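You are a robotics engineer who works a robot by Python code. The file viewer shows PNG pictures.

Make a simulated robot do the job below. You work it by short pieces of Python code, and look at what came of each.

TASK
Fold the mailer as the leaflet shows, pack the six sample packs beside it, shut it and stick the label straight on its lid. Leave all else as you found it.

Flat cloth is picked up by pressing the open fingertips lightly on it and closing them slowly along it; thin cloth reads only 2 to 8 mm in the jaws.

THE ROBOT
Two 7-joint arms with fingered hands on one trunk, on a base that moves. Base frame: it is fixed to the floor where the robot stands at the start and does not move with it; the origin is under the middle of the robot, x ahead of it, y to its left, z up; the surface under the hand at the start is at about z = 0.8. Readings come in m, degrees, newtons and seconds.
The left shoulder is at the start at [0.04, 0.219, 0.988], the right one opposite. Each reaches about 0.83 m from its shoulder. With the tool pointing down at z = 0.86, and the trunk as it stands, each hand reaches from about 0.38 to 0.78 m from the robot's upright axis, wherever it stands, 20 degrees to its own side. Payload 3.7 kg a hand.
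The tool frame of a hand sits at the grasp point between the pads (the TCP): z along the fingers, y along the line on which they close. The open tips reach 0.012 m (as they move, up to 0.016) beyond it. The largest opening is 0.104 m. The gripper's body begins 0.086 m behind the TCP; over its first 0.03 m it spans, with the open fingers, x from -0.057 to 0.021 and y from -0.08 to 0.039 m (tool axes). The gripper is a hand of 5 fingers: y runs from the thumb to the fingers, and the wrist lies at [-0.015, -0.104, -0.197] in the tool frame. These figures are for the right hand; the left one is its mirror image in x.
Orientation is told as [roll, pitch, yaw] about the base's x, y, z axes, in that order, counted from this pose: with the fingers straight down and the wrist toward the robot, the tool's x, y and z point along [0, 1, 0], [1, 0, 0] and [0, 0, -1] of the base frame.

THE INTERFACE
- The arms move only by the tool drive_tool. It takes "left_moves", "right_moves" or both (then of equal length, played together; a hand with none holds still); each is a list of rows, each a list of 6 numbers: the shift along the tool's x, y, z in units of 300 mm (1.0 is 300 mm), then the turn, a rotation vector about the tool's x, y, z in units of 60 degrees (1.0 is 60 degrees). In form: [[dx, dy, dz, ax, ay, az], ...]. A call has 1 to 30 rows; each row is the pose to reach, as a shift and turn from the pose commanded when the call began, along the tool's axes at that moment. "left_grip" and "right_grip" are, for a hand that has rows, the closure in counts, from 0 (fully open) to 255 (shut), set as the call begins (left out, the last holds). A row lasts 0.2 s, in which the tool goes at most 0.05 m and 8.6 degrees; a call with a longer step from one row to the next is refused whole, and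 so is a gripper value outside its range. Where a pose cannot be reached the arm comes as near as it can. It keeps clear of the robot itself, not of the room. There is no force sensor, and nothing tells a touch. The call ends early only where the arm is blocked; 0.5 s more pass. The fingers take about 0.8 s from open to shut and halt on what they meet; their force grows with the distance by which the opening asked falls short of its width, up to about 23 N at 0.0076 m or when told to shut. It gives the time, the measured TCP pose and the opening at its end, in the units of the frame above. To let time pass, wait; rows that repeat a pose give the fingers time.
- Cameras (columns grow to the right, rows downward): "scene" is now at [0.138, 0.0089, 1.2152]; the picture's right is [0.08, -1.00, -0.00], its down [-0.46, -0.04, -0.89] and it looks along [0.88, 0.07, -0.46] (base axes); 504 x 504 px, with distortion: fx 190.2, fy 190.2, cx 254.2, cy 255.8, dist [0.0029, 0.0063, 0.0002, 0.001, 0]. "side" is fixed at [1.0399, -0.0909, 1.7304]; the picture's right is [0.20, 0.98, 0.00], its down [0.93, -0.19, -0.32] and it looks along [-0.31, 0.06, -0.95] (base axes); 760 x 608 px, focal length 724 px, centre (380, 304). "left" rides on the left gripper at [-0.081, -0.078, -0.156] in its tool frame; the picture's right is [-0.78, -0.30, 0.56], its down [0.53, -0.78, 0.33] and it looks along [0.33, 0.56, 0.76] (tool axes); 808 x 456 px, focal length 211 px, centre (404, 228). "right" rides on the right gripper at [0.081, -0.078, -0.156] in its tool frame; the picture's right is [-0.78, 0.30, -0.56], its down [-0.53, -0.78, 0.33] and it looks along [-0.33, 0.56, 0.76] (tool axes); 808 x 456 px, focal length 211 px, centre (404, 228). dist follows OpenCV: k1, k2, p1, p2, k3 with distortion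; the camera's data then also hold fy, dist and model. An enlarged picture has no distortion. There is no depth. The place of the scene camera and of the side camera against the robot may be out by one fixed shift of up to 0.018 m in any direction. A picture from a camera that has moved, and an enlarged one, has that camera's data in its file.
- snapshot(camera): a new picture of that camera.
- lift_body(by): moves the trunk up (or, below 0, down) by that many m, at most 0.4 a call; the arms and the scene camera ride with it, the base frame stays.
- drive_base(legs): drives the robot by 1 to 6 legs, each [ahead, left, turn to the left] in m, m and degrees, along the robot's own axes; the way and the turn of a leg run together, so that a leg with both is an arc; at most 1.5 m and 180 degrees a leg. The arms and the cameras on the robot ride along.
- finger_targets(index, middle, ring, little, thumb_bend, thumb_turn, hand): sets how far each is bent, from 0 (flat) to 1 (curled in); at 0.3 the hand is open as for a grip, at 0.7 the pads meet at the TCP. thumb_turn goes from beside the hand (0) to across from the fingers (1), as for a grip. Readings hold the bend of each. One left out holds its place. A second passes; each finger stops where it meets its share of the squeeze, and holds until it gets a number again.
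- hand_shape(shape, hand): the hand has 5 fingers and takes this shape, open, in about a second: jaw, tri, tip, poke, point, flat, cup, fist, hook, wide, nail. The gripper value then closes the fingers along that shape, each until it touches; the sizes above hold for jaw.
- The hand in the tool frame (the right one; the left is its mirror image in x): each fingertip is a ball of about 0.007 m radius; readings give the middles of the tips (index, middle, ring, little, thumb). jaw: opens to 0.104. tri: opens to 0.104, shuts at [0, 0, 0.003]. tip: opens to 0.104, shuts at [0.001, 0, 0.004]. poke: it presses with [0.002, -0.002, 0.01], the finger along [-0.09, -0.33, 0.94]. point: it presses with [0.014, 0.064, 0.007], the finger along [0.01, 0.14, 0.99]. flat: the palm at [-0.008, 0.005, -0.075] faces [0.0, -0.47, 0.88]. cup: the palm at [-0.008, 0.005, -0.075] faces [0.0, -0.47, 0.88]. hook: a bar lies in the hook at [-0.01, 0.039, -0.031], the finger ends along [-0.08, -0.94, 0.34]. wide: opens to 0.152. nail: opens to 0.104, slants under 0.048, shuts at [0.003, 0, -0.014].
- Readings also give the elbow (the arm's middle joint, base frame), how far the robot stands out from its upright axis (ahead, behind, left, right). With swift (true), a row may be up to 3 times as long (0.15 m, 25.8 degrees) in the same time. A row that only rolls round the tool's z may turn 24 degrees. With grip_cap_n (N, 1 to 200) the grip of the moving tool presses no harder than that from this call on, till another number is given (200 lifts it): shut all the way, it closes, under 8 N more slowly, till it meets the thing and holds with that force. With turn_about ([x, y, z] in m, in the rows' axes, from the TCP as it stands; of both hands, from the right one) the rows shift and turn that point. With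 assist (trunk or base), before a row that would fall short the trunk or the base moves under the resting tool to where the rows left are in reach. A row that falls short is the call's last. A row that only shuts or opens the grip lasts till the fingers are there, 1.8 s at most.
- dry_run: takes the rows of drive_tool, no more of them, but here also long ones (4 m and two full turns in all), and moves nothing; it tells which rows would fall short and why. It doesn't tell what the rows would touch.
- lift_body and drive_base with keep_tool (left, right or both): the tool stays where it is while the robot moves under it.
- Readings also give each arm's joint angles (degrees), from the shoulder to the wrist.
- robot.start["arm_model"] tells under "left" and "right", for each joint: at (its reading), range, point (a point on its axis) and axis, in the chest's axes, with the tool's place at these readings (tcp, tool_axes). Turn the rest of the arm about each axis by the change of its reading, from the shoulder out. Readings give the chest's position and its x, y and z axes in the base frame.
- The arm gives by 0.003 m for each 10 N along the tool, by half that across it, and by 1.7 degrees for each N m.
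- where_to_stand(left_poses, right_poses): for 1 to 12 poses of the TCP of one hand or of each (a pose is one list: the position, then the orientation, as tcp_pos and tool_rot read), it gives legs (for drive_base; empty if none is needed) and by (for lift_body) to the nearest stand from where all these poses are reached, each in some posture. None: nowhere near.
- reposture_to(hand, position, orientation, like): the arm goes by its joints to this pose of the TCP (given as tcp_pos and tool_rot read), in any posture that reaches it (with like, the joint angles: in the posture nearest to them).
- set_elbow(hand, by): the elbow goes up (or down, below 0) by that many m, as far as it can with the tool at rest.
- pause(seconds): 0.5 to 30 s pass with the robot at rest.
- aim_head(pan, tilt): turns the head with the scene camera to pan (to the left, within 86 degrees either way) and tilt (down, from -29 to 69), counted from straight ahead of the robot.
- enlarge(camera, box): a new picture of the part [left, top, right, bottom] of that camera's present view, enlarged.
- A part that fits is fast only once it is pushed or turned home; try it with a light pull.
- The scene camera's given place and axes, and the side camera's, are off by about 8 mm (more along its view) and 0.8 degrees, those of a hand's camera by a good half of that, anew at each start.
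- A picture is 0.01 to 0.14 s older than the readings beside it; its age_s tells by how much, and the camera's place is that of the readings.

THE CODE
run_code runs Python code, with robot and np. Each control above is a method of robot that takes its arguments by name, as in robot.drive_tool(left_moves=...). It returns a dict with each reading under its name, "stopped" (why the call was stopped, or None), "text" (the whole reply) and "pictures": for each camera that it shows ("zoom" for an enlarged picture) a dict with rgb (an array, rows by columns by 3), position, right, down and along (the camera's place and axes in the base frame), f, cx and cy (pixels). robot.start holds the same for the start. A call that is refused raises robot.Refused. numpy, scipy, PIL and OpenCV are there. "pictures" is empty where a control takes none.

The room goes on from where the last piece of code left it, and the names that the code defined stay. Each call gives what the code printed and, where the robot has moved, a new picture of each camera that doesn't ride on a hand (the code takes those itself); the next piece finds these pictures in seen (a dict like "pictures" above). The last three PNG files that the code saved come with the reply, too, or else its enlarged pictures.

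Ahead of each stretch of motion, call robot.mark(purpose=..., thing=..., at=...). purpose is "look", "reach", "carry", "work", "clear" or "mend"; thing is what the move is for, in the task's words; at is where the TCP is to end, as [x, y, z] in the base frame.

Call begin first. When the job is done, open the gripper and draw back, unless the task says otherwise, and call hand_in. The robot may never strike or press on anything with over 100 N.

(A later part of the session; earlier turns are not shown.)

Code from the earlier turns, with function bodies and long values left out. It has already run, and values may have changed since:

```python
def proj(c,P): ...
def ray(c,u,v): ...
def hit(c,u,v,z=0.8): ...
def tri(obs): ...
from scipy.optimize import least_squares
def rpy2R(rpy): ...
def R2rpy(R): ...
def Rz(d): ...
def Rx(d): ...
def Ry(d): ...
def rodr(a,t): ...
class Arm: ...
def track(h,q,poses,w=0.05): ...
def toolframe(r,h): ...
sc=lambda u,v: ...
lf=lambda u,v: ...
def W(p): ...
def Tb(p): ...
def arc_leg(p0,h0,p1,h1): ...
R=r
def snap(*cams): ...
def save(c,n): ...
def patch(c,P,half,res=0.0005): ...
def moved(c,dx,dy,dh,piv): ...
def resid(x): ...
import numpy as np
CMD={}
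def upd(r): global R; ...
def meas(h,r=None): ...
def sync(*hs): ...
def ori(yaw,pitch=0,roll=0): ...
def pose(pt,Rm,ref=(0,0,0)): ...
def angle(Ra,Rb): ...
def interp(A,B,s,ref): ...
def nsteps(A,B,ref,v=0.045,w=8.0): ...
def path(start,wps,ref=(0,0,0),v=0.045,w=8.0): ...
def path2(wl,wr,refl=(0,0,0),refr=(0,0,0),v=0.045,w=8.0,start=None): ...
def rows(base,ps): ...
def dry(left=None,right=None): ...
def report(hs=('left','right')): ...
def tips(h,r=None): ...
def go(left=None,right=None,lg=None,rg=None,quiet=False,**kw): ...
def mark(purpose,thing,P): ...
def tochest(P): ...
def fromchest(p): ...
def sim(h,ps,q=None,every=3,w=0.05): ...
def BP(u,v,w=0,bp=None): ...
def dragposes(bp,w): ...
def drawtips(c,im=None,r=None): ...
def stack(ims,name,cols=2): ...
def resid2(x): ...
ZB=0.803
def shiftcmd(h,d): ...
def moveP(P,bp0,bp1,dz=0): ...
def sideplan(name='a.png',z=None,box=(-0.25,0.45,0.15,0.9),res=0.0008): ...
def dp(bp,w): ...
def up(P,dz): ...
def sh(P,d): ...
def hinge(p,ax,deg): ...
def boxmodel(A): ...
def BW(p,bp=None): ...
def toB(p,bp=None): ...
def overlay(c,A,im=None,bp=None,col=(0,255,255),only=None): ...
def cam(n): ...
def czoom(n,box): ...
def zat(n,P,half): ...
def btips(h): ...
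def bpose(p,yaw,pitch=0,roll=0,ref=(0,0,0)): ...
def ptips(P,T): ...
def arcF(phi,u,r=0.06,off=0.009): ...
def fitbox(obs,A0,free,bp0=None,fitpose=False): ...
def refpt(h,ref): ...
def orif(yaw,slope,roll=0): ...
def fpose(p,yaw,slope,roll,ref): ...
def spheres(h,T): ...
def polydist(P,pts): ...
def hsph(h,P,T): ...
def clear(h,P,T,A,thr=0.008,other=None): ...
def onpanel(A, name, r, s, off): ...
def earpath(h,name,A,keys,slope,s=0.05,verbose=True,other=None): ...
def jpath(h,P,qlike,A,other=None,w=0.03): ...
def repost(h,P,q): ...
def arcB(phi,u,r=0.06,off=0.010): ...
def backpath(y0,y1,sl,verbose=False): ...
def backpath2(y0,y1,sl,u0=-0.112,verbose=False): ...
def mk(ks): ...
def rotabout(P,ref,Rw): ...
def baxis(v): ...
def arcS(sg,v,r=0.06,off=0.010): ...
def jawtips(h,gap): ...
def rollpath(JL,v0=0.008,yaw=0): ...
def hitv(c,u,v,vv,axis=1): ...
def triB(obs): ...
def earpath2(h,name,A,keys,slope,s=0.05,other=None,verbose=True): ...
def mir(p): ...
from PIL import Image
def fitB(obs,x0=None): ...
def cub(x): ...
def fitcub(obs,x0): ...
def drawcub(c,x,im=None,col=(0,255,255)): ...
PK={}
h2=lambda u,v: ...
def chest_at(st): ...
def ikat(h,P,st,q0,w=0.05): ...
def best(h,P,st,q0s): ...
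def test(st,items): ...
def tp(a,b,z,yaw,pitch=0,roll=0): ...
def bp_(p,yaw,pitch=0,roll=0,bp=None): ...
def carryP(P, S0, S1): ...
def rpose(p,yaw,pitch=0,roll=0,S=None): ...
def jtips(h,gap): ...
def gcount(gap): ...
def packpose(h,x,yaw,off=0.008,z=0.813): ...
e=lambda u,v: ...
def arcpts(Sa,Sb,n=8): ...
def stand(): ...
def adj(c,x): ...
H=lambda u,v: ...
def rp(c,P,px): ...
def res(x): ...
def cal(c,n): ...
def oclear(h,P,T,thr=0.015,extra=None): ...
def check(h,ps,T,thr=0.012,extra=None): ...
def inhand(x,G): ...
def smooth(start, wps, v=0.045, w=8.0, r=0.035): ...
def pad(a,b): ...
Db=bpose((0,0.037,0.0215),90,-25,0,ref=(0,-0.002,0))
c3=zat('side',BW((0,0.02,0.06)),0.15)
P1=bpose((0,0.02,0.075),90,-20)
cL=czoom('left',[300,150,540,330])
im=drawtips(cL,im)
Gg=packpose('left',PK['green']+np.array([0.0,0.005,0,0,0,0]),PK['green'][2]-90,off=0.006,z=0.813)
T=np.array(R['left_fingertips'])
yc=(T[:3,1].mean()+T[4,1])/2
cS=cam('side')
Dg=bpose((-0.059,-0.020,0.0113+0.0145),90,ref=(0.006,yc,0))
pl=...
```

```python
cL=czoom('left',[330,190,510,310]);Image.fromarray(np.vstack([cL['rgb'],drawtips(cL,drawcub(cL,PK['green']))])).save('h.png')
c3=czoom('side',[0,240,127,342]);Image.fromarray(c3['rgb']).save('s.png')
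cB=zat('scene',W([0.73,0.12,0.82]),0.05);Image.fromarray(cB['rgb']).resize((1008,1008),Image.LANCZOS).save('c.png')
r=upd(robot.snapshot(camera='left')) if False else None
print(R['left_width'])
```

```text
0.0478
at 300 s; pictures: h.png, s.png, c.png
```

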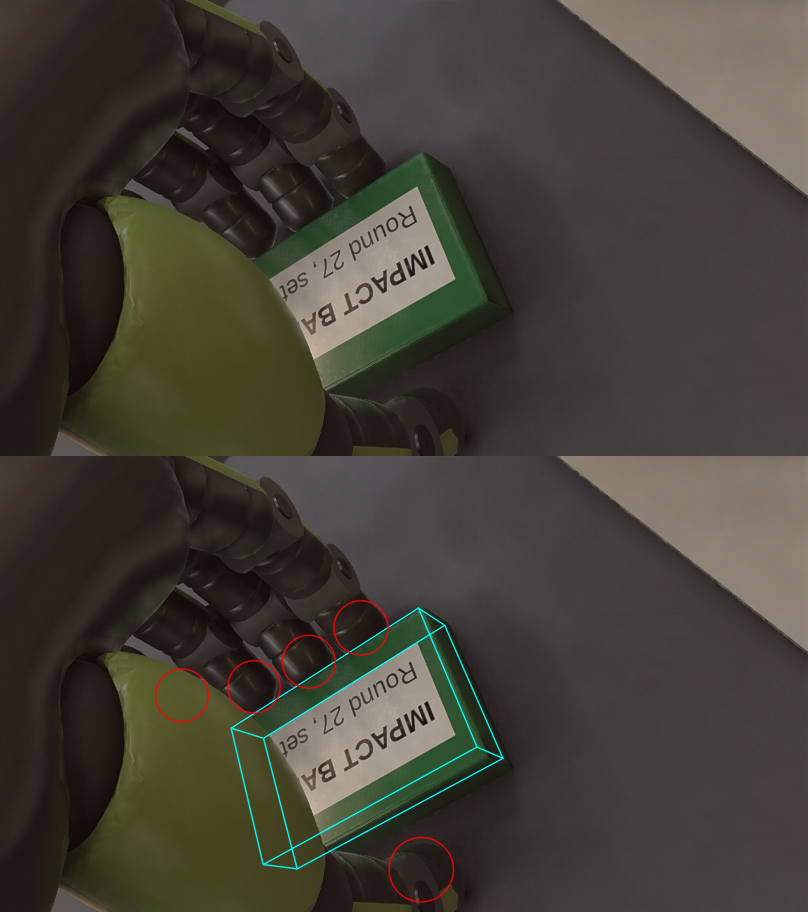

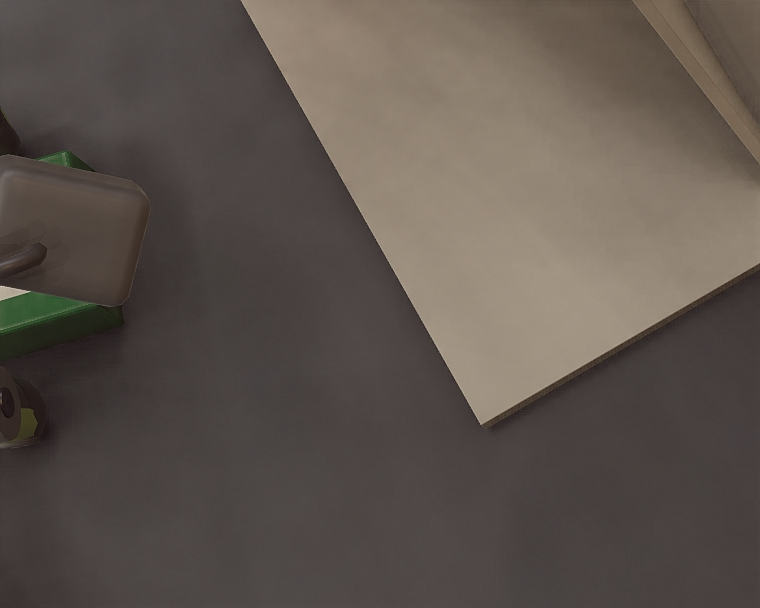

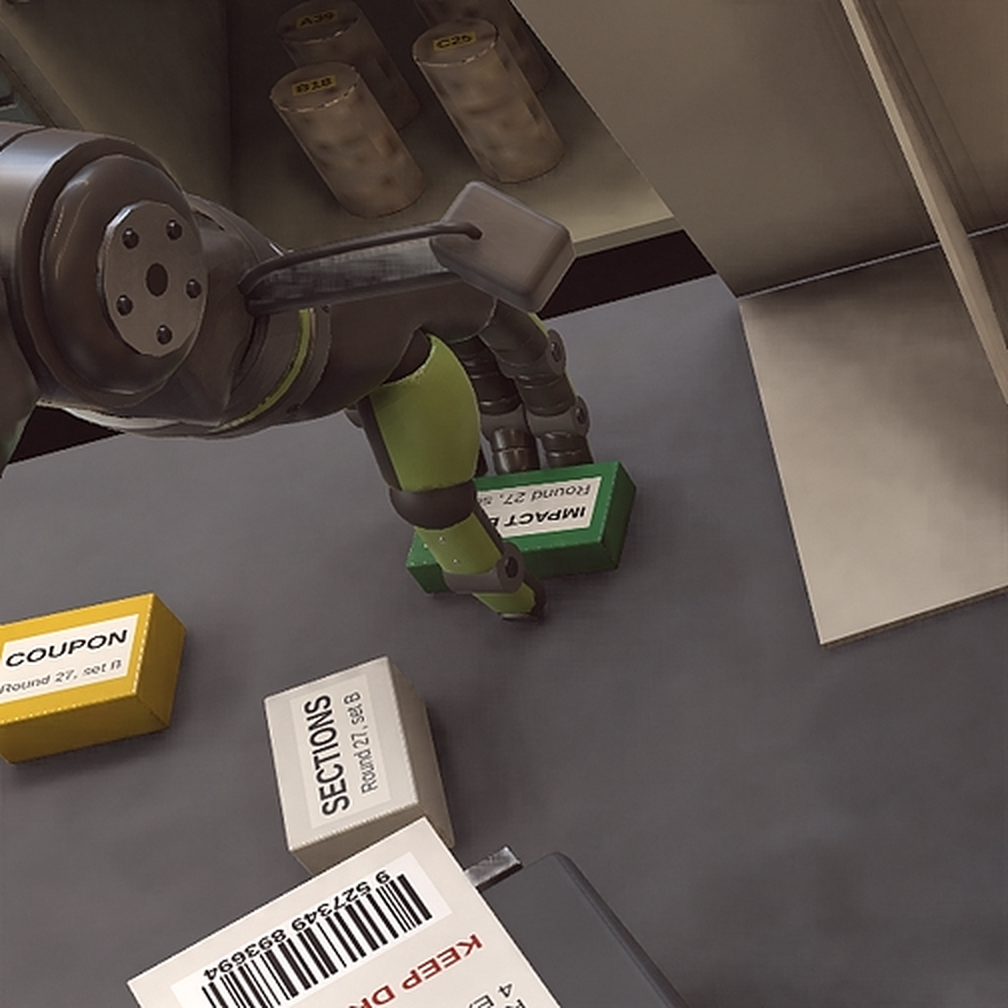

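```python
Gg=up(Gg,0.003)
mark('mend','green sample pack',Gg)
go(left=[Gg]*4,lg=255,grip_cap_n=10);T=np.array(R['left_fingertips']);print(T)
cL=czoom('left',[330,190,510,310]);Image.fromarray(cL['rgb']).save('h.png')
```

```text
left tcp(tab) [0.725  0.1218 0.8133] ypr [-104.4   -0.3    0.3] w 0.0332 err(mm) [ 1.2 -0.6 -2.7] rot [-0.4 -0.2  0.4]
   q [66.6, 48.1, -75.4, 48.6, 70.6, -41.1, 15.5] bend [0.57, 0.58, 0.59, 0.62, 0.55, 1.0]
[[-0.0064  0.0232  0.0039]
 [ 0.0108  0.0225  0.0043]
 [ 0.0278  0.0218 -0.0001]
 [ 0.0418  0.0195 -0.0127]
 [-0.0008 -0.0279  0.0036]]
at 301 s; pictures: scene, side, h.png
```

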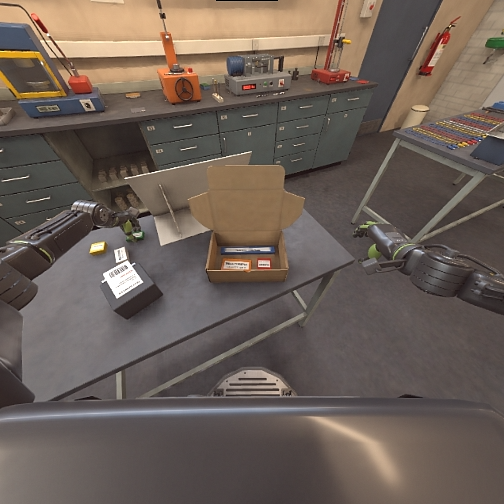

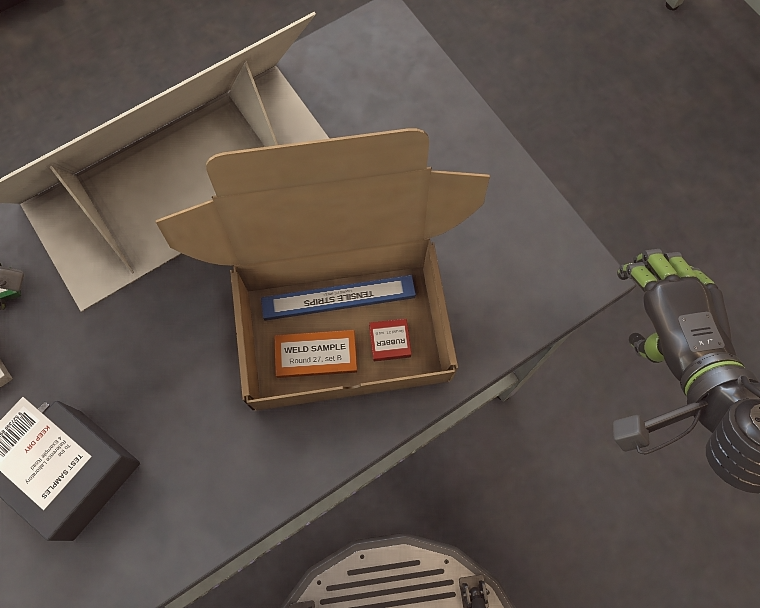

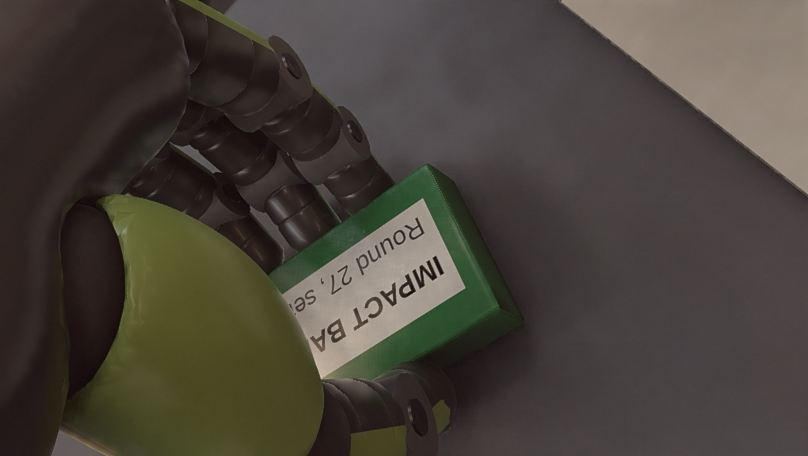

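```python
yc=(T[:3,1].mean()+T[4,1])/2
Dg=bpose((-0.061,-0.020,0.0113+0.016),87,ref=(0.006,yc,0))
pl=smooth(Gg,[(*up(Gg,0.02),0.02),tp(0.72,0.20,0.90,-106),bpose((-0.26,-0.015,0.118),92),up(Dg,0.09),(*up(Dg,0.015),0.04),(*Dg,0.012)],r=0.04)
check('left',pl,T,extra=inhand(PK['green'],Gg),thr=0.008)
mark('carry','green sample pack',Dg)
go(left=pl)
cL=czoom('left',[300,150,540,330]);Image.fromarray(cL['rgb']).save('h.png')
Ge=packpose('left',PK['beige'],PK['beige'][2]-90,off=0.003,z=0.8165)
pl=smooth(Dg,[up(Dg,0.09),bpose((-0.27,-0.015,0.118),100),tp(0.775,0.225,0.90,-87),(*up(Ge,0.035),0.035)],r=0.04)
check('left',pl+[Ge],jtips('left',0.09),thr=0.015);q=sim('left',pl+[Ge],every=4)
```

```text
left tcp(tab) [0.4263 0.4227 0.8311] ypr [-117.4    0.     0.2] w 0.0318 err(mm) [ 2.7 -0.7  0.8] rot [-0.1 -0.2  0.2]
   q [65.4, 31.4, -85.7, 106.1, 31.4, -77.3, 77.2] bend [0.58, 0.58, 0.59, 0.62, 0.56, 1.0]
   left 0 [-0.055 -0.018  0.069] F:thT 2
0 [ 69.  32. -83. 109.  36. -81.  76.] elbow [0.78 0.47 1.07] wrist [0.49 0.51 1.07] 
4 [ 73.  53. -79. 117.  45. -79.  71.] elbow [0.88 0.49 1.11] wrist [0.59 0.46 1.12] 
8 [ 70.  70. -77. 108.  50. -67.  63.] elbow [0.96 0.54 1.13] wrist [0.71 0.39 1.11] 
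12 [ 64.  69. -77.  86.  49. -55.  60.] elbow [0.96 0.54 1.11] wrist [0.79 0.31 1.05] 
13 [ 61.  67. -78.  83.  47. -51.  63.] elbow [0.96 0.54 1.1 ] wrist [0.79 0.31 1.01]
at 305 s; pictures: scene, side, h.png
```

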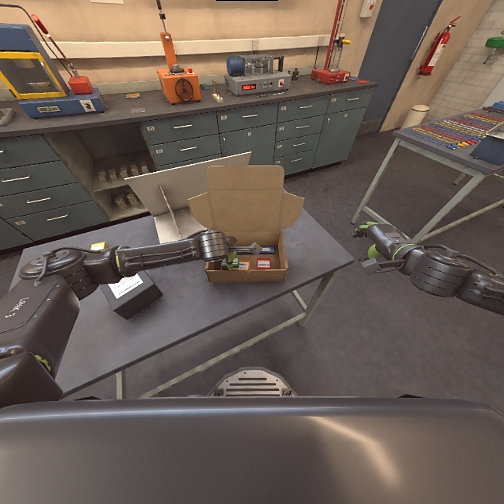

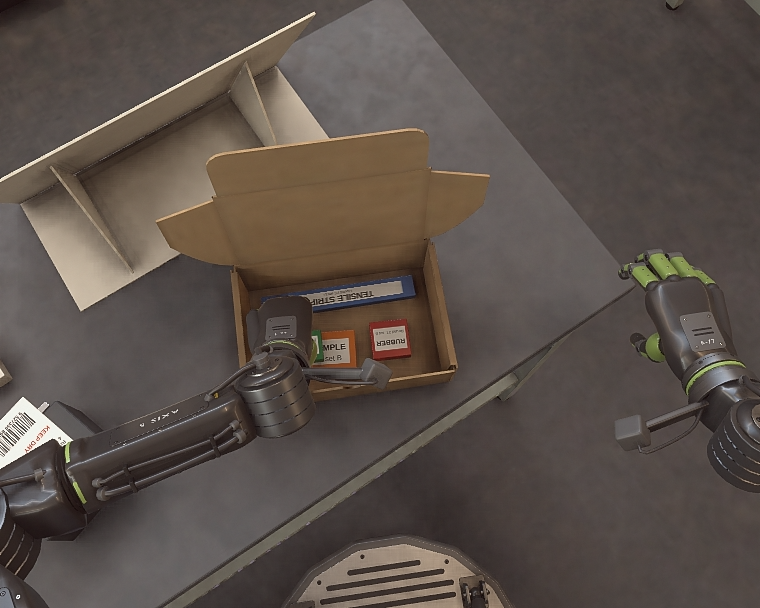

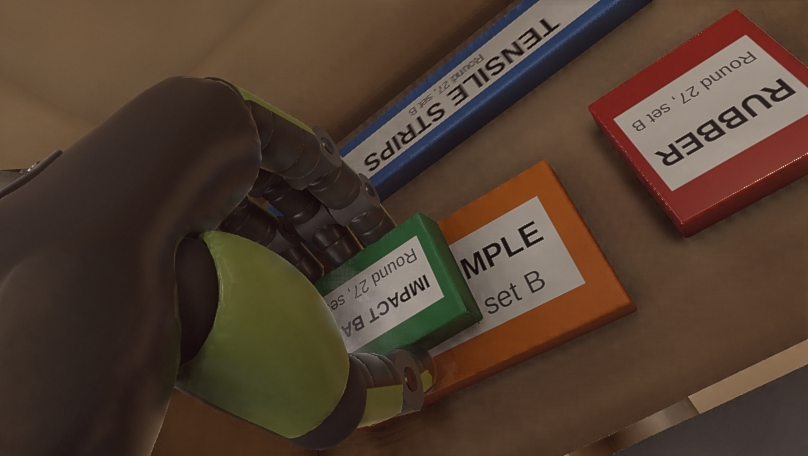

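```python
mark('clear','green sample pack',up(Dg,0.09))
go(lg=gcount(0.052),quiet=True)
go(left=pl[:2],quiet=True)
mark('reach','beige sample pack',Ge)
go(left=pl[2:],lg=gcount(0.09))
cL=czoom('left',[300,150,560,350]);im=drawcub(cL,PK['beige']);im=drawtips(cL,im);Image.fromarray(im).save('h.png')
cLc=cam('left')
```

```text
left tcp(tab) [0.7809 0.2094 0.851 ] ypr [-84.7   0.   -0.1] w 0.0936 err(mm) [-0.2  0.8 -0.5] rot [-0.   0.1  0. ]
   q [63.1, 69.0, -75.7, 86.1, 49.0, -55.9, 60.4] bend [0.35, 0.35, 0.35, 0.36, 0.33, 0.98]
at 311 s; pictures: scene, side, h.png
```

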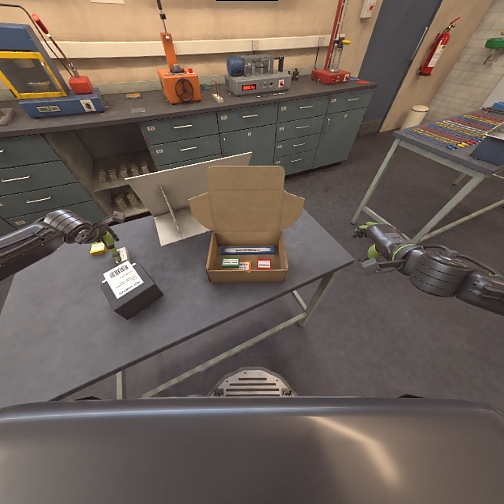

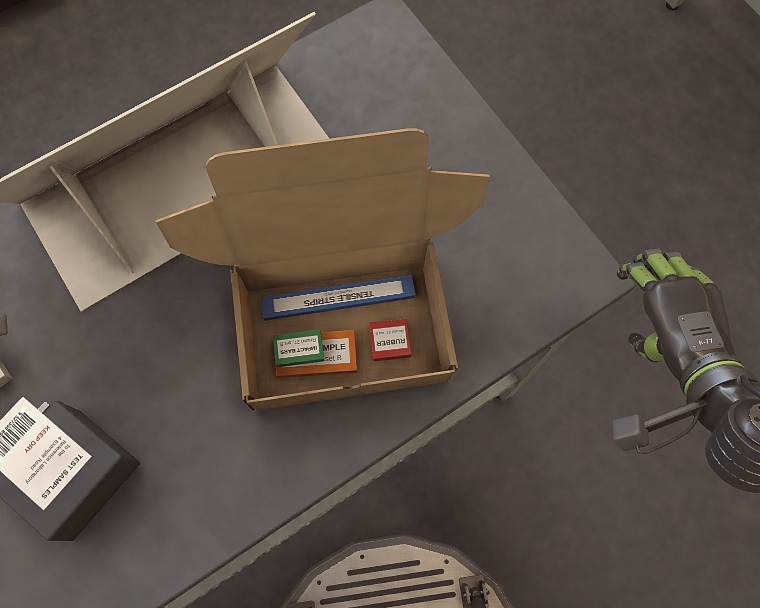

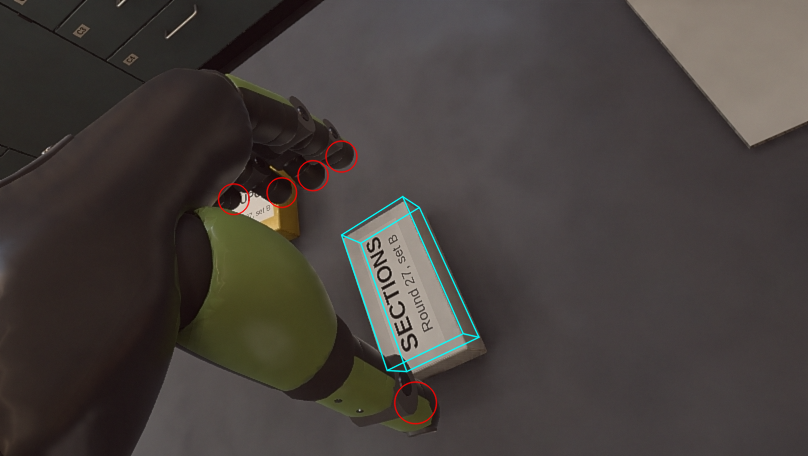

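```python
Ge=packpose('left',PK['beige']+np.array([0,0.003,0,0,0,0]),PK['beige'][2]-90,off=0.003,z=0.8165)
go(left=path(CMD['left'],[Ge],v=0.018),quiet=True)
go(lg=255,grip_cap_n=10);T=np.array(R['left_fingertips']);print(T)
yc=(T[:2,1].mean()+T[4,1])/2
assert 0.055<R['left_width']<0.075 or 0.07<T[:2,1].mean()-T[4,1]<0.088
De=bpose((0.061,-0.015,0.0143+0.0175),89,ref=(0.003,yc,0))
pl=smooth(Ge,[(*up(Ge,0.02),0.02),tp(0.765,0.225,0.915,-88),bpose((-0.26,-0.015,0.122),97),up(De,0.085),(*up(De,0.015),0.04),(*De,0.012)],r=0.04)
check('left',pl,T,extra=inhand(PK['beige'],Ge),thr=0.010)
mark('carry','beige sample pack',De)
go(left=pl)
cL=czoom('left',[300,150,560,350]);Image.fromarray(cL['rgb']).save('h.png')
```

```text
left tcp(tab) [0.782  0.2118 0.817 ] ypr [-84.7   0.    0. ] w 0.0714 err(mm) [0.9 0.2 0.5] rot [0. 0. 0.]
   q [59.3, 67.5, -76.5, 84.2, 45.8, -52.2, 63.4] bend [0.48, 0.48, 0.52, 0.57, 0.37, 0.99]
[[-0.0061  0.0352  0.0036]
 [ 0.0107  0.0358  0.0039]
 [ 0.0269  0.0305  0.001 ]
 [ 0.0423  0.0257 -0.0116]
 [-0.0002 -0.0484  0.0031]]
left tcp(tab) [0.3117 0.4626 0.8367] ypr [-115.6    0.1    0. ] w 0.0000 err(mm) [ 0.  -2.1  1.9] rot [ 0.1 -0.  -0. ]
   q [67.6, 9.7, -87.0, 89.9, 31.4, -82.9, 82.2] bend [0.7, 0.71, 0.71, 0.71, 0.7, 1.0]
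at 318 s; pictures: scene, side, h.png
```

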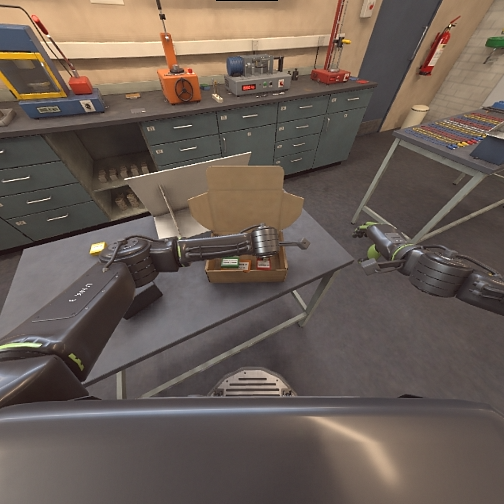

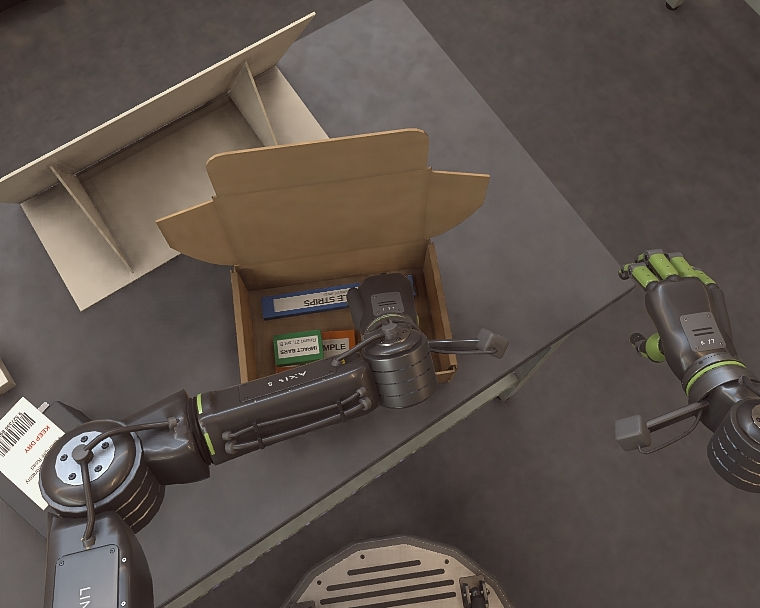

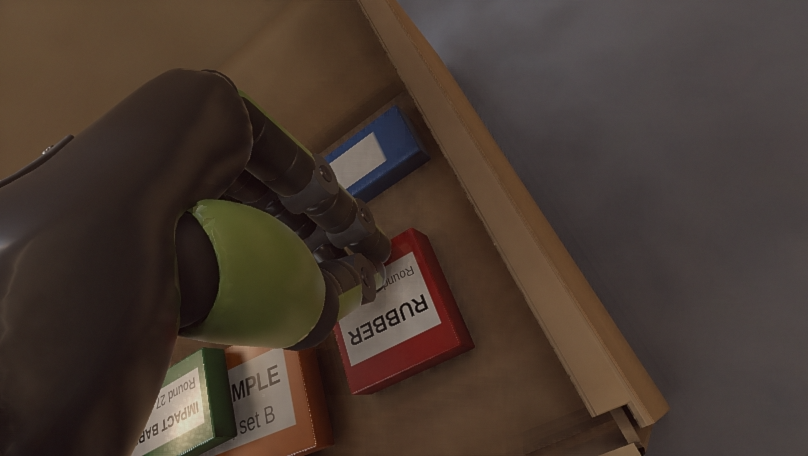

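```python
c3=czoom('side',[0,320,127,422]);Image.fromarray(np.hstack([c3['rgb'],drawcub(c3,PK['beige'])])).save('s.png')
cR=cam('right');Image.fromarray(cR['rgb']).resize((1616,912),Image.LANCZOS).save('h.png')
print(proj(cR,W([0.78,0.22,0.81])),proj(cam('scene'),W([0.78,0.22,0.81])))
```

```text
[[-1834.5381  -900.0875]] [[123.0246 257.8508]]
at 318 s; pictures: s.png, h.png
```

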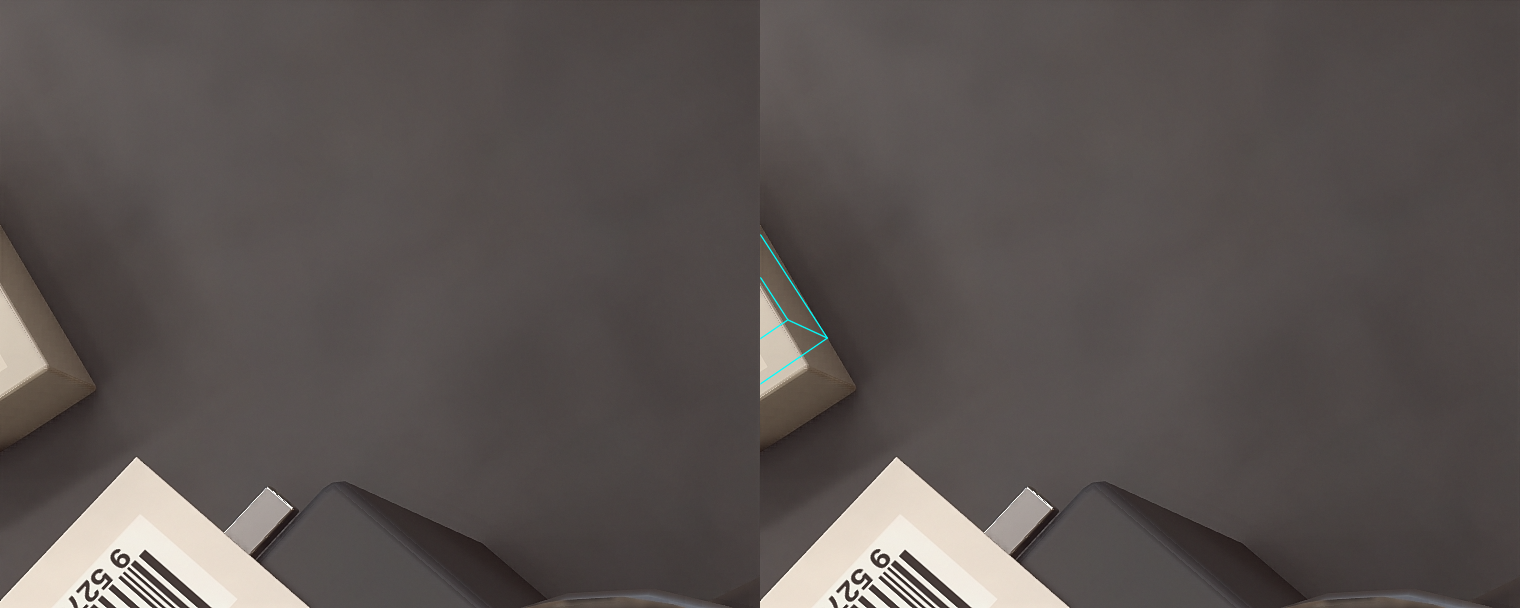

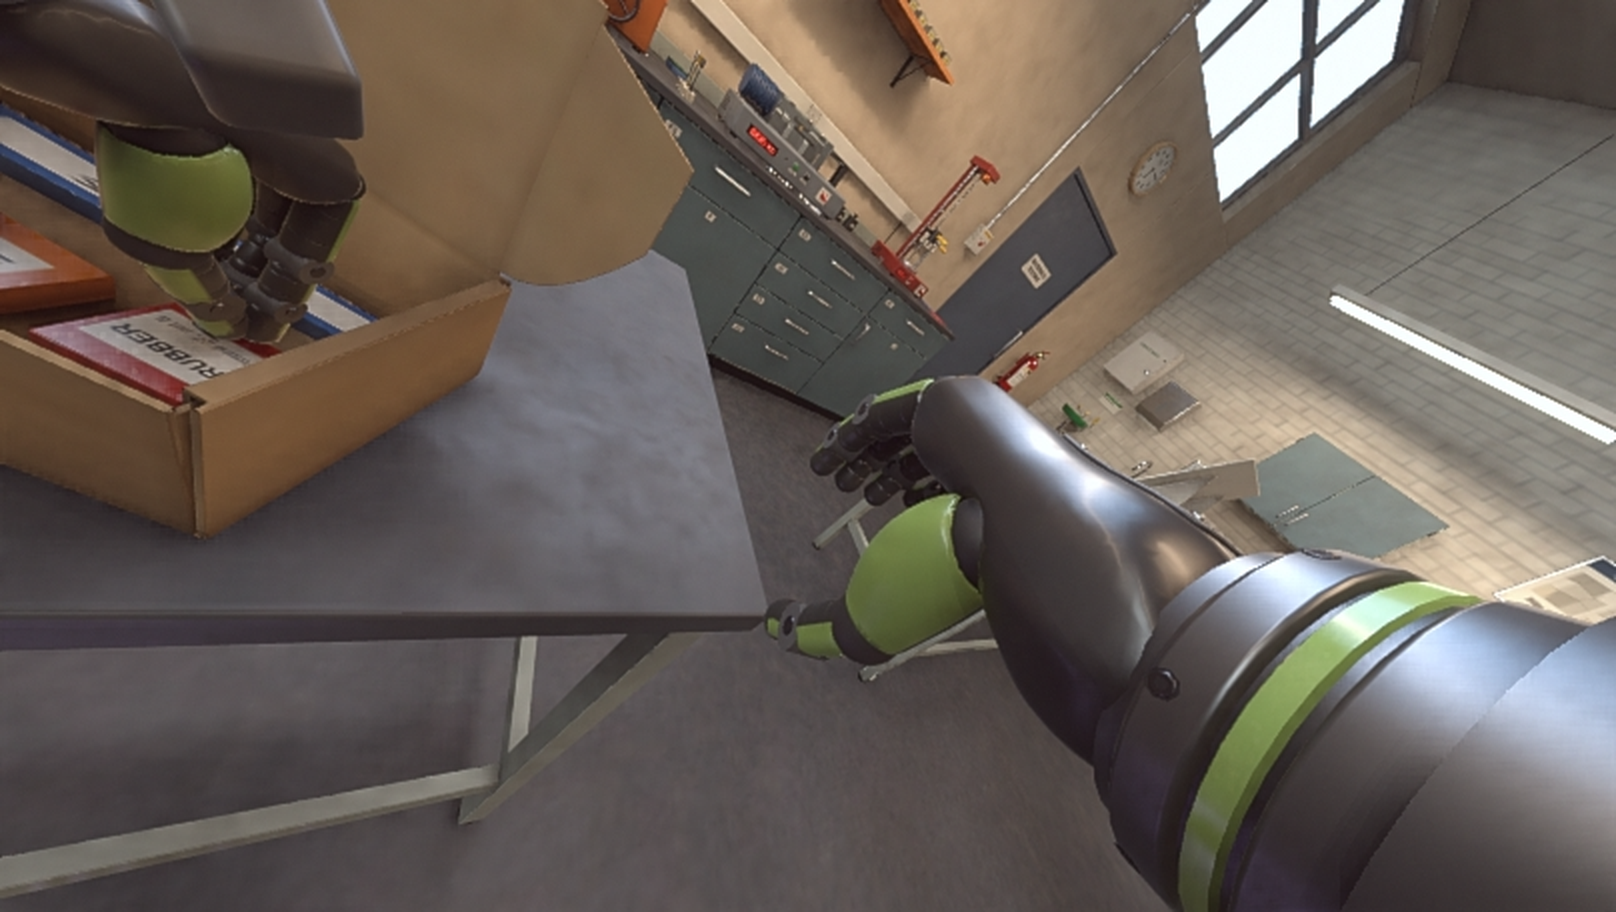

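```python
x=PK['beige'].copy();x[1]+=0.011;x[4]=0.069
def res(p):
    y=x.copy();y[[0,1,2,5]]=p;C=cub(y);o=[]
    for i,px in((3,(95,388)),(7,(48,366))): o+=list(proj(c3,C[i])[0]-px)
    d=proj(c3,C[0])[0]-proj(c3,C[3])[0];d/=np.linalg.norm(d);e_=np.array([0,226])-np.array([95,388]);o.append(d[0]*e_[1]-d[1]*e_[0]);return o
s=least_squares(res,x[[0,1,2,5]]);x[[0,1,2,5]]=s.x;print(x.round(4),s.fun.round(1));PK['beige']=x
Ge=packpose('left',x,x[2]-180,off=0.005,z=0.8165)
pl=smooth(CMD['left'],[up(CMD['left'],0.085),bpose((-0.22,-0.015,0.122),85),tp(0.765,0.235,0.915,-165),(*up(Ge,0.035),0.035)],r=0.04)
check('left',pl+[Ge],jtips('left',0.06),thr=0.015);q=sim('left',pl+[Ge],every=3);dry(left=pl+[Ge])
```

```text
[0.7824 0.2208 3.0945 0.0372 0.069  0.0218] [ 0.2 -0.5 -0.2  0.5 -0. ]
0 [ 71.  10. -85.  93.  35. -87.  81.] elbow [0.66 0.49 1.07] wrist [0.37 0.55 1.07] 
3 [ 75.  29. -82. 108.  42. -86.  76.] elbow [0.75 0.46 1.1 ] wrist [0.46 0.51 1.12] 
6 [ 74.  52. -80. 116.  48. -74.  64.] elbow [0.88 0.49 1.11] wrist [0.59 0.46 1.12] 
9 [ 73.  70. -79. 107.  70. -53.  23.] elbow [0.96 0.54 1.13] wrist [0.71 0.38 1.12] 
12 [ 70.  71. -73.  79. 108. -57. -42.] elbow [0.97 0.54 1.13] wrist [0.83 0.29 1.11] 
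15 [ 66.  56. -68.  40. 118. -77. -87.] elbow [0.9  0.51 1.1 ] wrist [0.89 0.22 1.05] 
16 [ 63.  53. -66.  34. 118. -76. -92.] elbow [0.89 0.5  1.08] wrist [0.89 0.22 1.01] 
DRY: every row is in reach
left fingertips at the last pose, as now bent (base frame): [[0.749, -0.528, 0.813], [0.734, -0.537, 0.814], [0.718, -0.543, 0.816], [0.705, -0.547, 0.829], [0.746, -0.539, 0.815]]
at 318 s; pictures: scene, side
```

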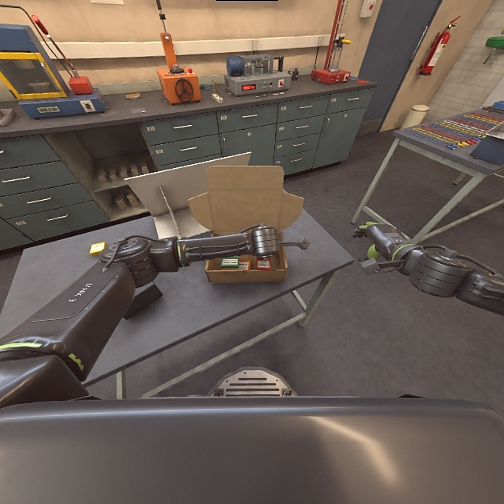

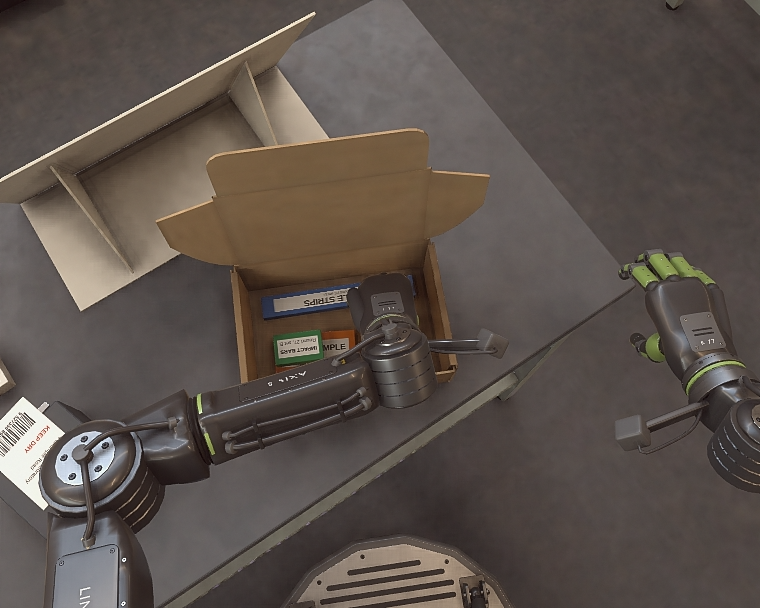

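```python
mark('mend','beige sample pack',Ge)
go(left=pl,lg=gcount(0.06))
cL=czoom('left',[300,150,560,350]);im=drawcub(cL,PK['beige']);im=drawtips(cL,im);Image.fromarray(im).save('h.png')
cLd=czoom('left',[380,60,680,260]);Image.fromarray(cLd['rgb']).save('c.png')
```

```text
left tcp(tab) [0.7842 0.2262 0.8538] ypr [-177.     0.1    0.1] w 0.0599 err(mm) [2.  0.4 2.3] rot [-0.1 -0.1 -0.1]
   q [65.3, 57.2, -66.6, 42.3, 116.8, -76.5, -86.0] bend [0.47, 0.47, 0.47, 0.47, 0.47, 1.0]
at 322 s; pictures: scene, side, h.png, c.png
```

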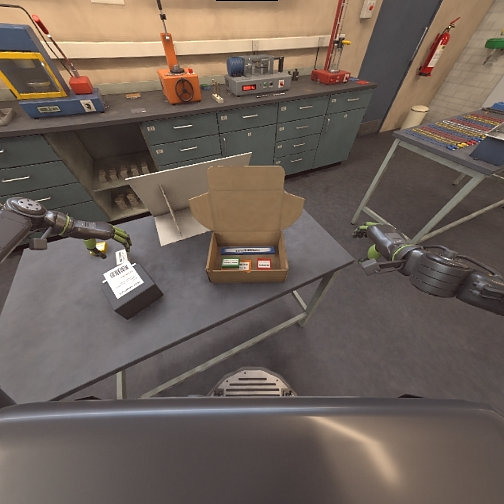

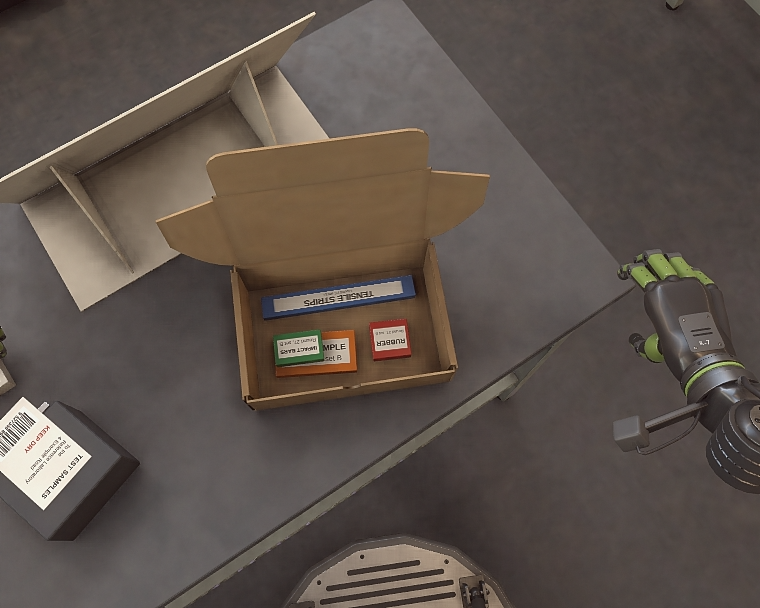

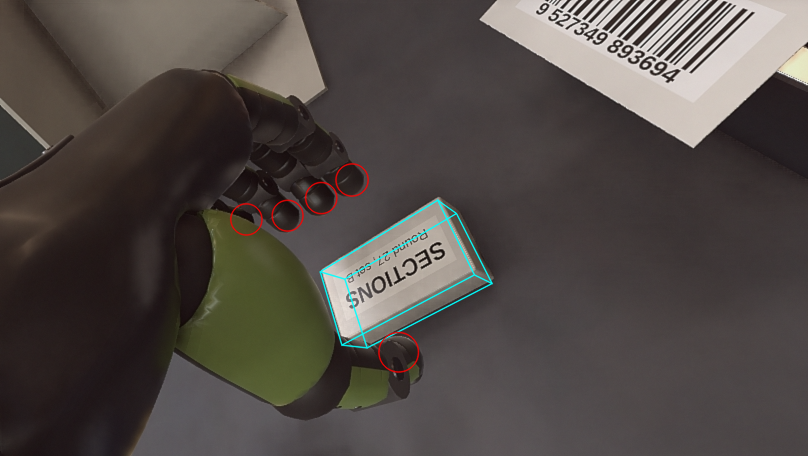

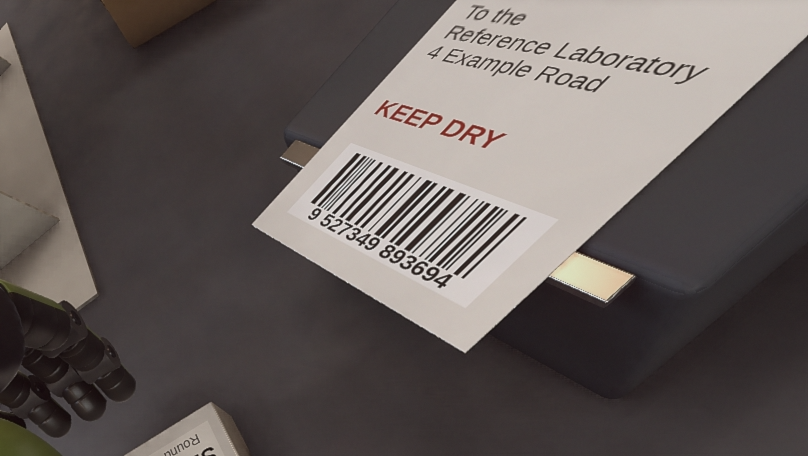

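```python
Ge=up(Ge,-0.001)
go(left=path(CMD['left'],[Ge],v=0.018),quiet=True)
go(lg=255,grip_cap_n=14);T=np.array(R['left_fingertips']);print(T)
assert 0.028<R['left_width']<0.039
yc=(T[:3,1].mean()+T[4,1])/2
De=bpose((0.063,-0.019,0.0143+0.0175),89,ref=(0.005,yc,0))
pl=smooth(Ge,[(*up(Ge,0.02),0.02),tp(0.765,0.235,0.925,-165),bpose((-0.22,-0.015,0.125),85),up(De,0.085),(*up(De,0.015),0.04),(*De,0.012)],r=0.04)
check('left',pl,T,extra=inhand(PK['beige'],Ge),thr=0.010)
mark('carry','beige sample pack',De)
go(left=pl[:4],quiet=True);print(R['left_width'])
assert R['left_width']>0.025
go(left=pl[4:])
cL=czoom('left',[300,150,560,350]);Image.fromarray(cL['rgb']).save('h.png')
```

```text
left tcp(tab) [0.7847 0.2251 0.816 ] ypr [-176.9    0.2    0. ] w 0.0308 err(mm) [ 2.5 -0.7  0.5] rot [ 0.  -0.2  0. ]
   q [61.7, 54.0, -65.5, 37.2, 117.1, -74.6, -90.3] bend [0.59, 0.59, 0.6, 0.63, 0.57, 1.0]
[[-0.0057  0.0222  0.0038]
 [ 0.0107  0.0211  0.0047]
 [ 0.0282  0.02   -0.0002]
 [ 0.0424  0.0188 -0.0117]
 [-0.001  -0.0251  0.0023]]
0.0303
left tcp(tab) [0.3113 0.4733 0.8327] ypr [-115.6   -0.1    0.1] w 0.0298 err(mm) [-0.3 -0.8 -2.1] rot [-0.1 -0.  -0. ]
   q [68.4, 9.2, -89.1, 90.8, 31.6, -83.1, 84.5] bend [0.59, 0.59, 0.6, 0.64, 0.57, 1.0]
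at 331 s; pictures: scene, side, h.png
```

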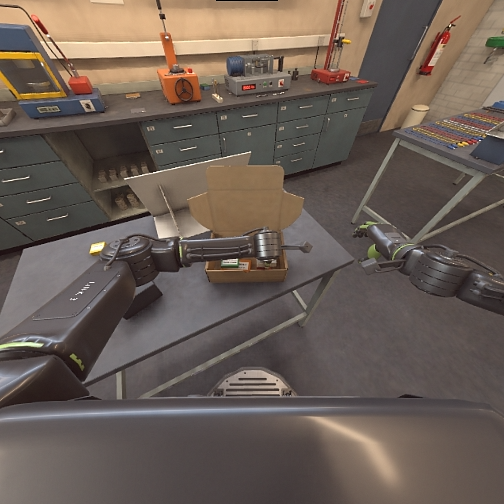

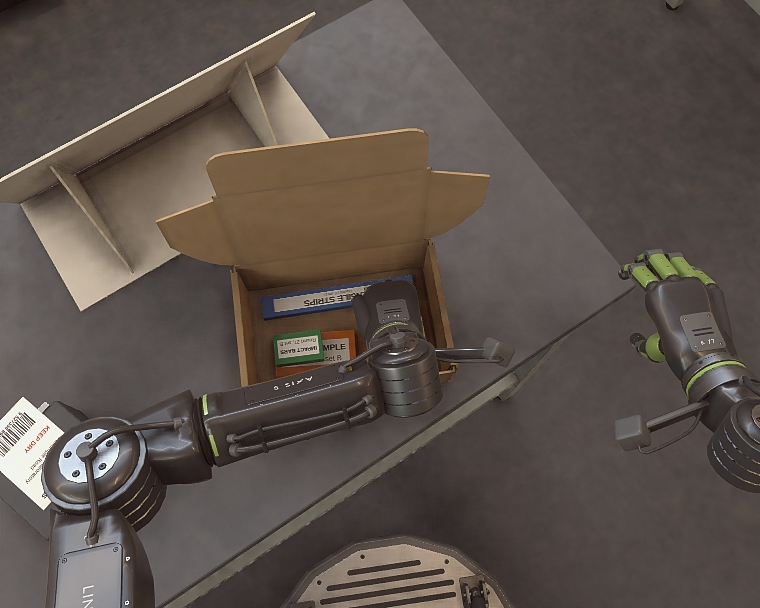

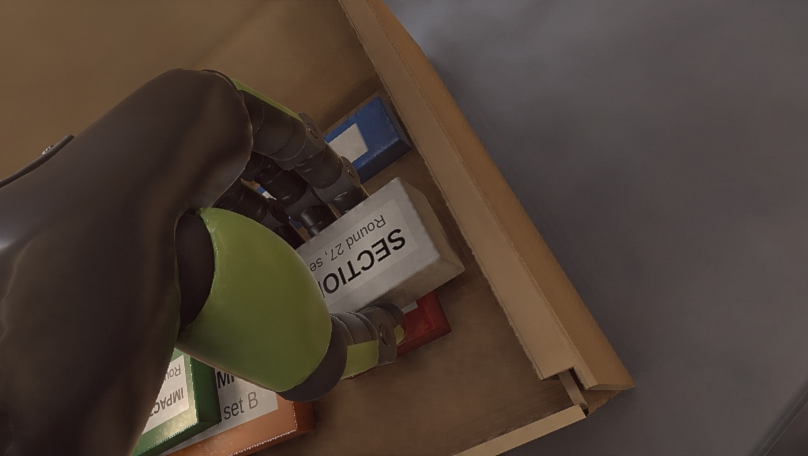

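```python
PK['yellow']=np.array([0.863,0.131,-5,0.0465,0.0465,0.0174])
Gy=packpose('left',PK['yellow'],PK['yellow'][2]-90,off=0.008,z=0.8155)
pl=smooth(De,[up(De,0.085),bpose((-0.25,-0.015,0.122),95),tp(0.84,0.19,0.895,-96),(*up(Gy,0.035),0.035)],r=0.04)
check('left',pl[2:]+[Gy],jtips('left',0.068),thr=0.015)
mark('clear','beige sample pack',up(De,0.085))
go(lg=gcount(0.052),quiet=True)
go(left=pl[:2],quiet=True)
mark('reach','yellow sample pack',Gy)
go(left=pl[2:],lg=gcount(0.068))
cL=czoom('left',[300,150,560,350]);im=drawcub(cL,PK['yellow']);im=drawtips(cL,im);Image.fromarray(im).save('h.png')
cB=zat('scene',W([0.86,0.13,0.82]),0.05);Image.fromarray(drawtips(cB,drawcub(cB,PK['yellow']))).resize((756,756),Image.LANCZOS).save('c.png')
```

```text
left tcp(tab) [0.8559 0.1323 0.8504] ypr [-95.    0.   -0.1] w 0.0668 err(mm) [ 0.9  0.6 -0.1] rot [0.  0.1 0. ]
   q [67.1, 62.2, -76.1, 52.8, 76.5, -42.2, 14.8] bend [0.44, 0.44, 0.44, 0.45, 0.44, 1.0]
at 336 s; pictures: scene, side, h.png, c.png
```

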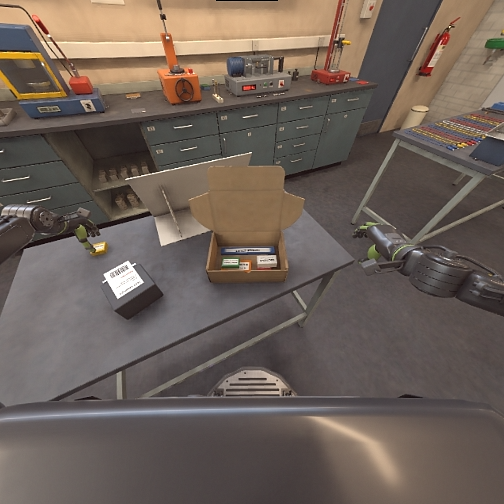

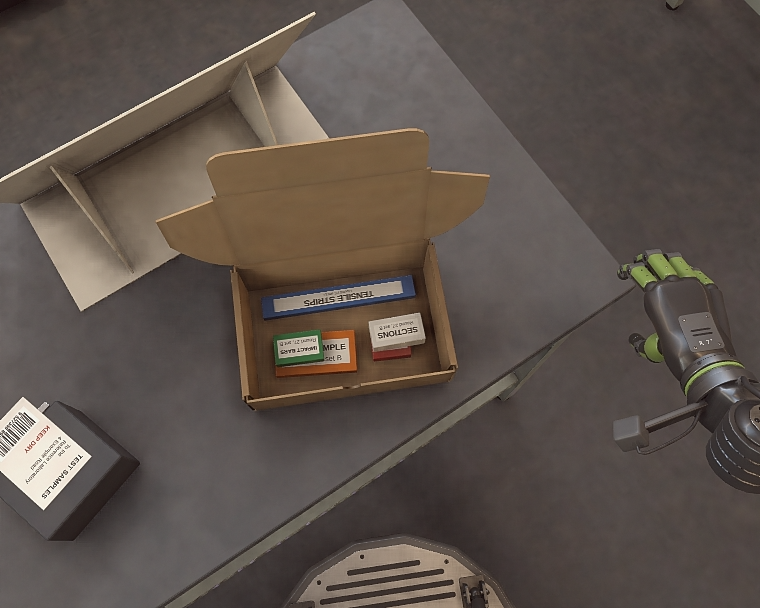

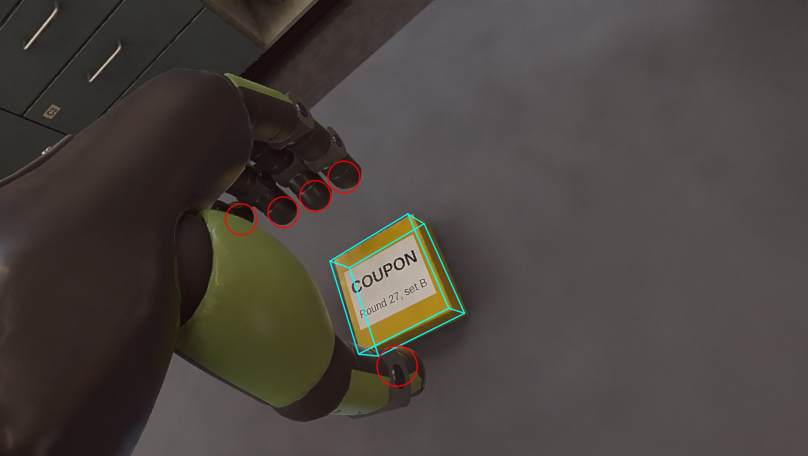

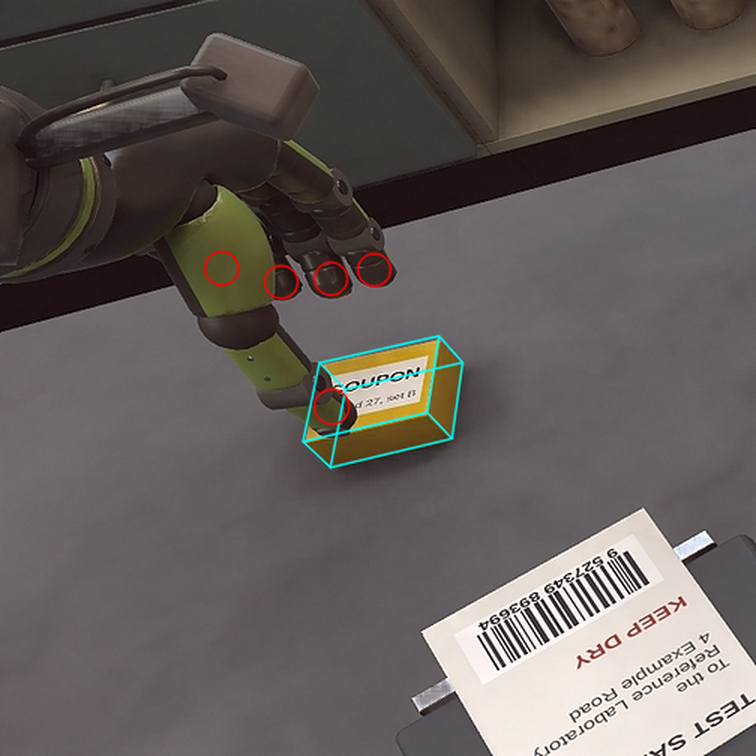

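```python
cS=cam('side');print('green',[toB(Tb(hit(cS,*px,ZB+0.0248))).round(4) for px in[(322,330),(324,360)]],'beige',[toB(Tb(hit(cS,*px,ZB+0.036))).round(4) for px in[(369,320),(372,347),(421,313),(425,340)]])
go(left=path(CMD['left'],[Gy],v=0.018),quiet=True)
go(lg=255,grip_cap_n=14);T=np.array(R['left_fingertips']);print(T)
assert 0.036<R['left_width']<0.047
yc=(T[:3,1].mean()+T[4,1])/2
Dy=bpose((-0.001,-0.024,0.0113+0.018),88,ref=(0.008,yc,0))
pl=smooth(Gy,[(*up(Gy,0.02),0.02),tp(0.83,0.20,0.92,-97),bpose((-0.25,-0.015,0.125),93),up(Dy,0.088),(*up(Dy,0.02),0.04),(*Dy,0.012)],r=0.04)
check('left',pl,T,extra=inhand(PK['yellow'],Gy),thr=0.008)
mark('carry','yellow sample pack',Dy)
go(left=pl[:-2]);assert R['left_width']>0.03
cL=czoom('left',[300,150,560,350]);Image.fromarray(cL['rgb']).save('h.png')
```

```text
green [array([-0.0283,  0.0034,  0.0248]), array([-0.0307, -0.0368,  0.0248])] beige [array([0.0338, 0.0046, 0.036 ]), array([ 0.0325, -0.0316,  0.036 ]), array([0.102 , 0.0043, 0.036 ]), array([ 0.1011, -0.0323,  0.036 ])]
left tcp(tab) [0.8544 0.1314 0.8141] ypr [-95.   0.   0.] w 0.0401 err(mm) [-0.6 -0.3 -1.4] rot [0. 0. 0.]
   q [63.3, 59.4, -75.6, 48.7, 77.4, -38.1, 13.2] bend [0.56, 0.55, 0.55, 0.45, 0.54, 1.0]
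[[-0.006   0.0262  0.0043]
 [ 0.0123  0.0256  0.0041]
 [ 0.0272  0.0265  0.0015]
 [ 0.0429  0.0415 -0.0124]
 [-0.0009 -0.0297  0.0029]]
left tcp(tab) [0.3695 0.4526 0.8642] ypr [-116.7   -0.1   -0.1] w 0.0393 err(mm) [ 0.2 -1.   1.4] rot [-0.   0.1 -0.1]
   q [70.3, 20.9, -86.4, 103.3, 34.6, -84.6, 81.8] bend [0.56, 0.55, 0.55, 0.45, 0.54, 1.0]
at 344 s; pictures: scene, side, h.png
```

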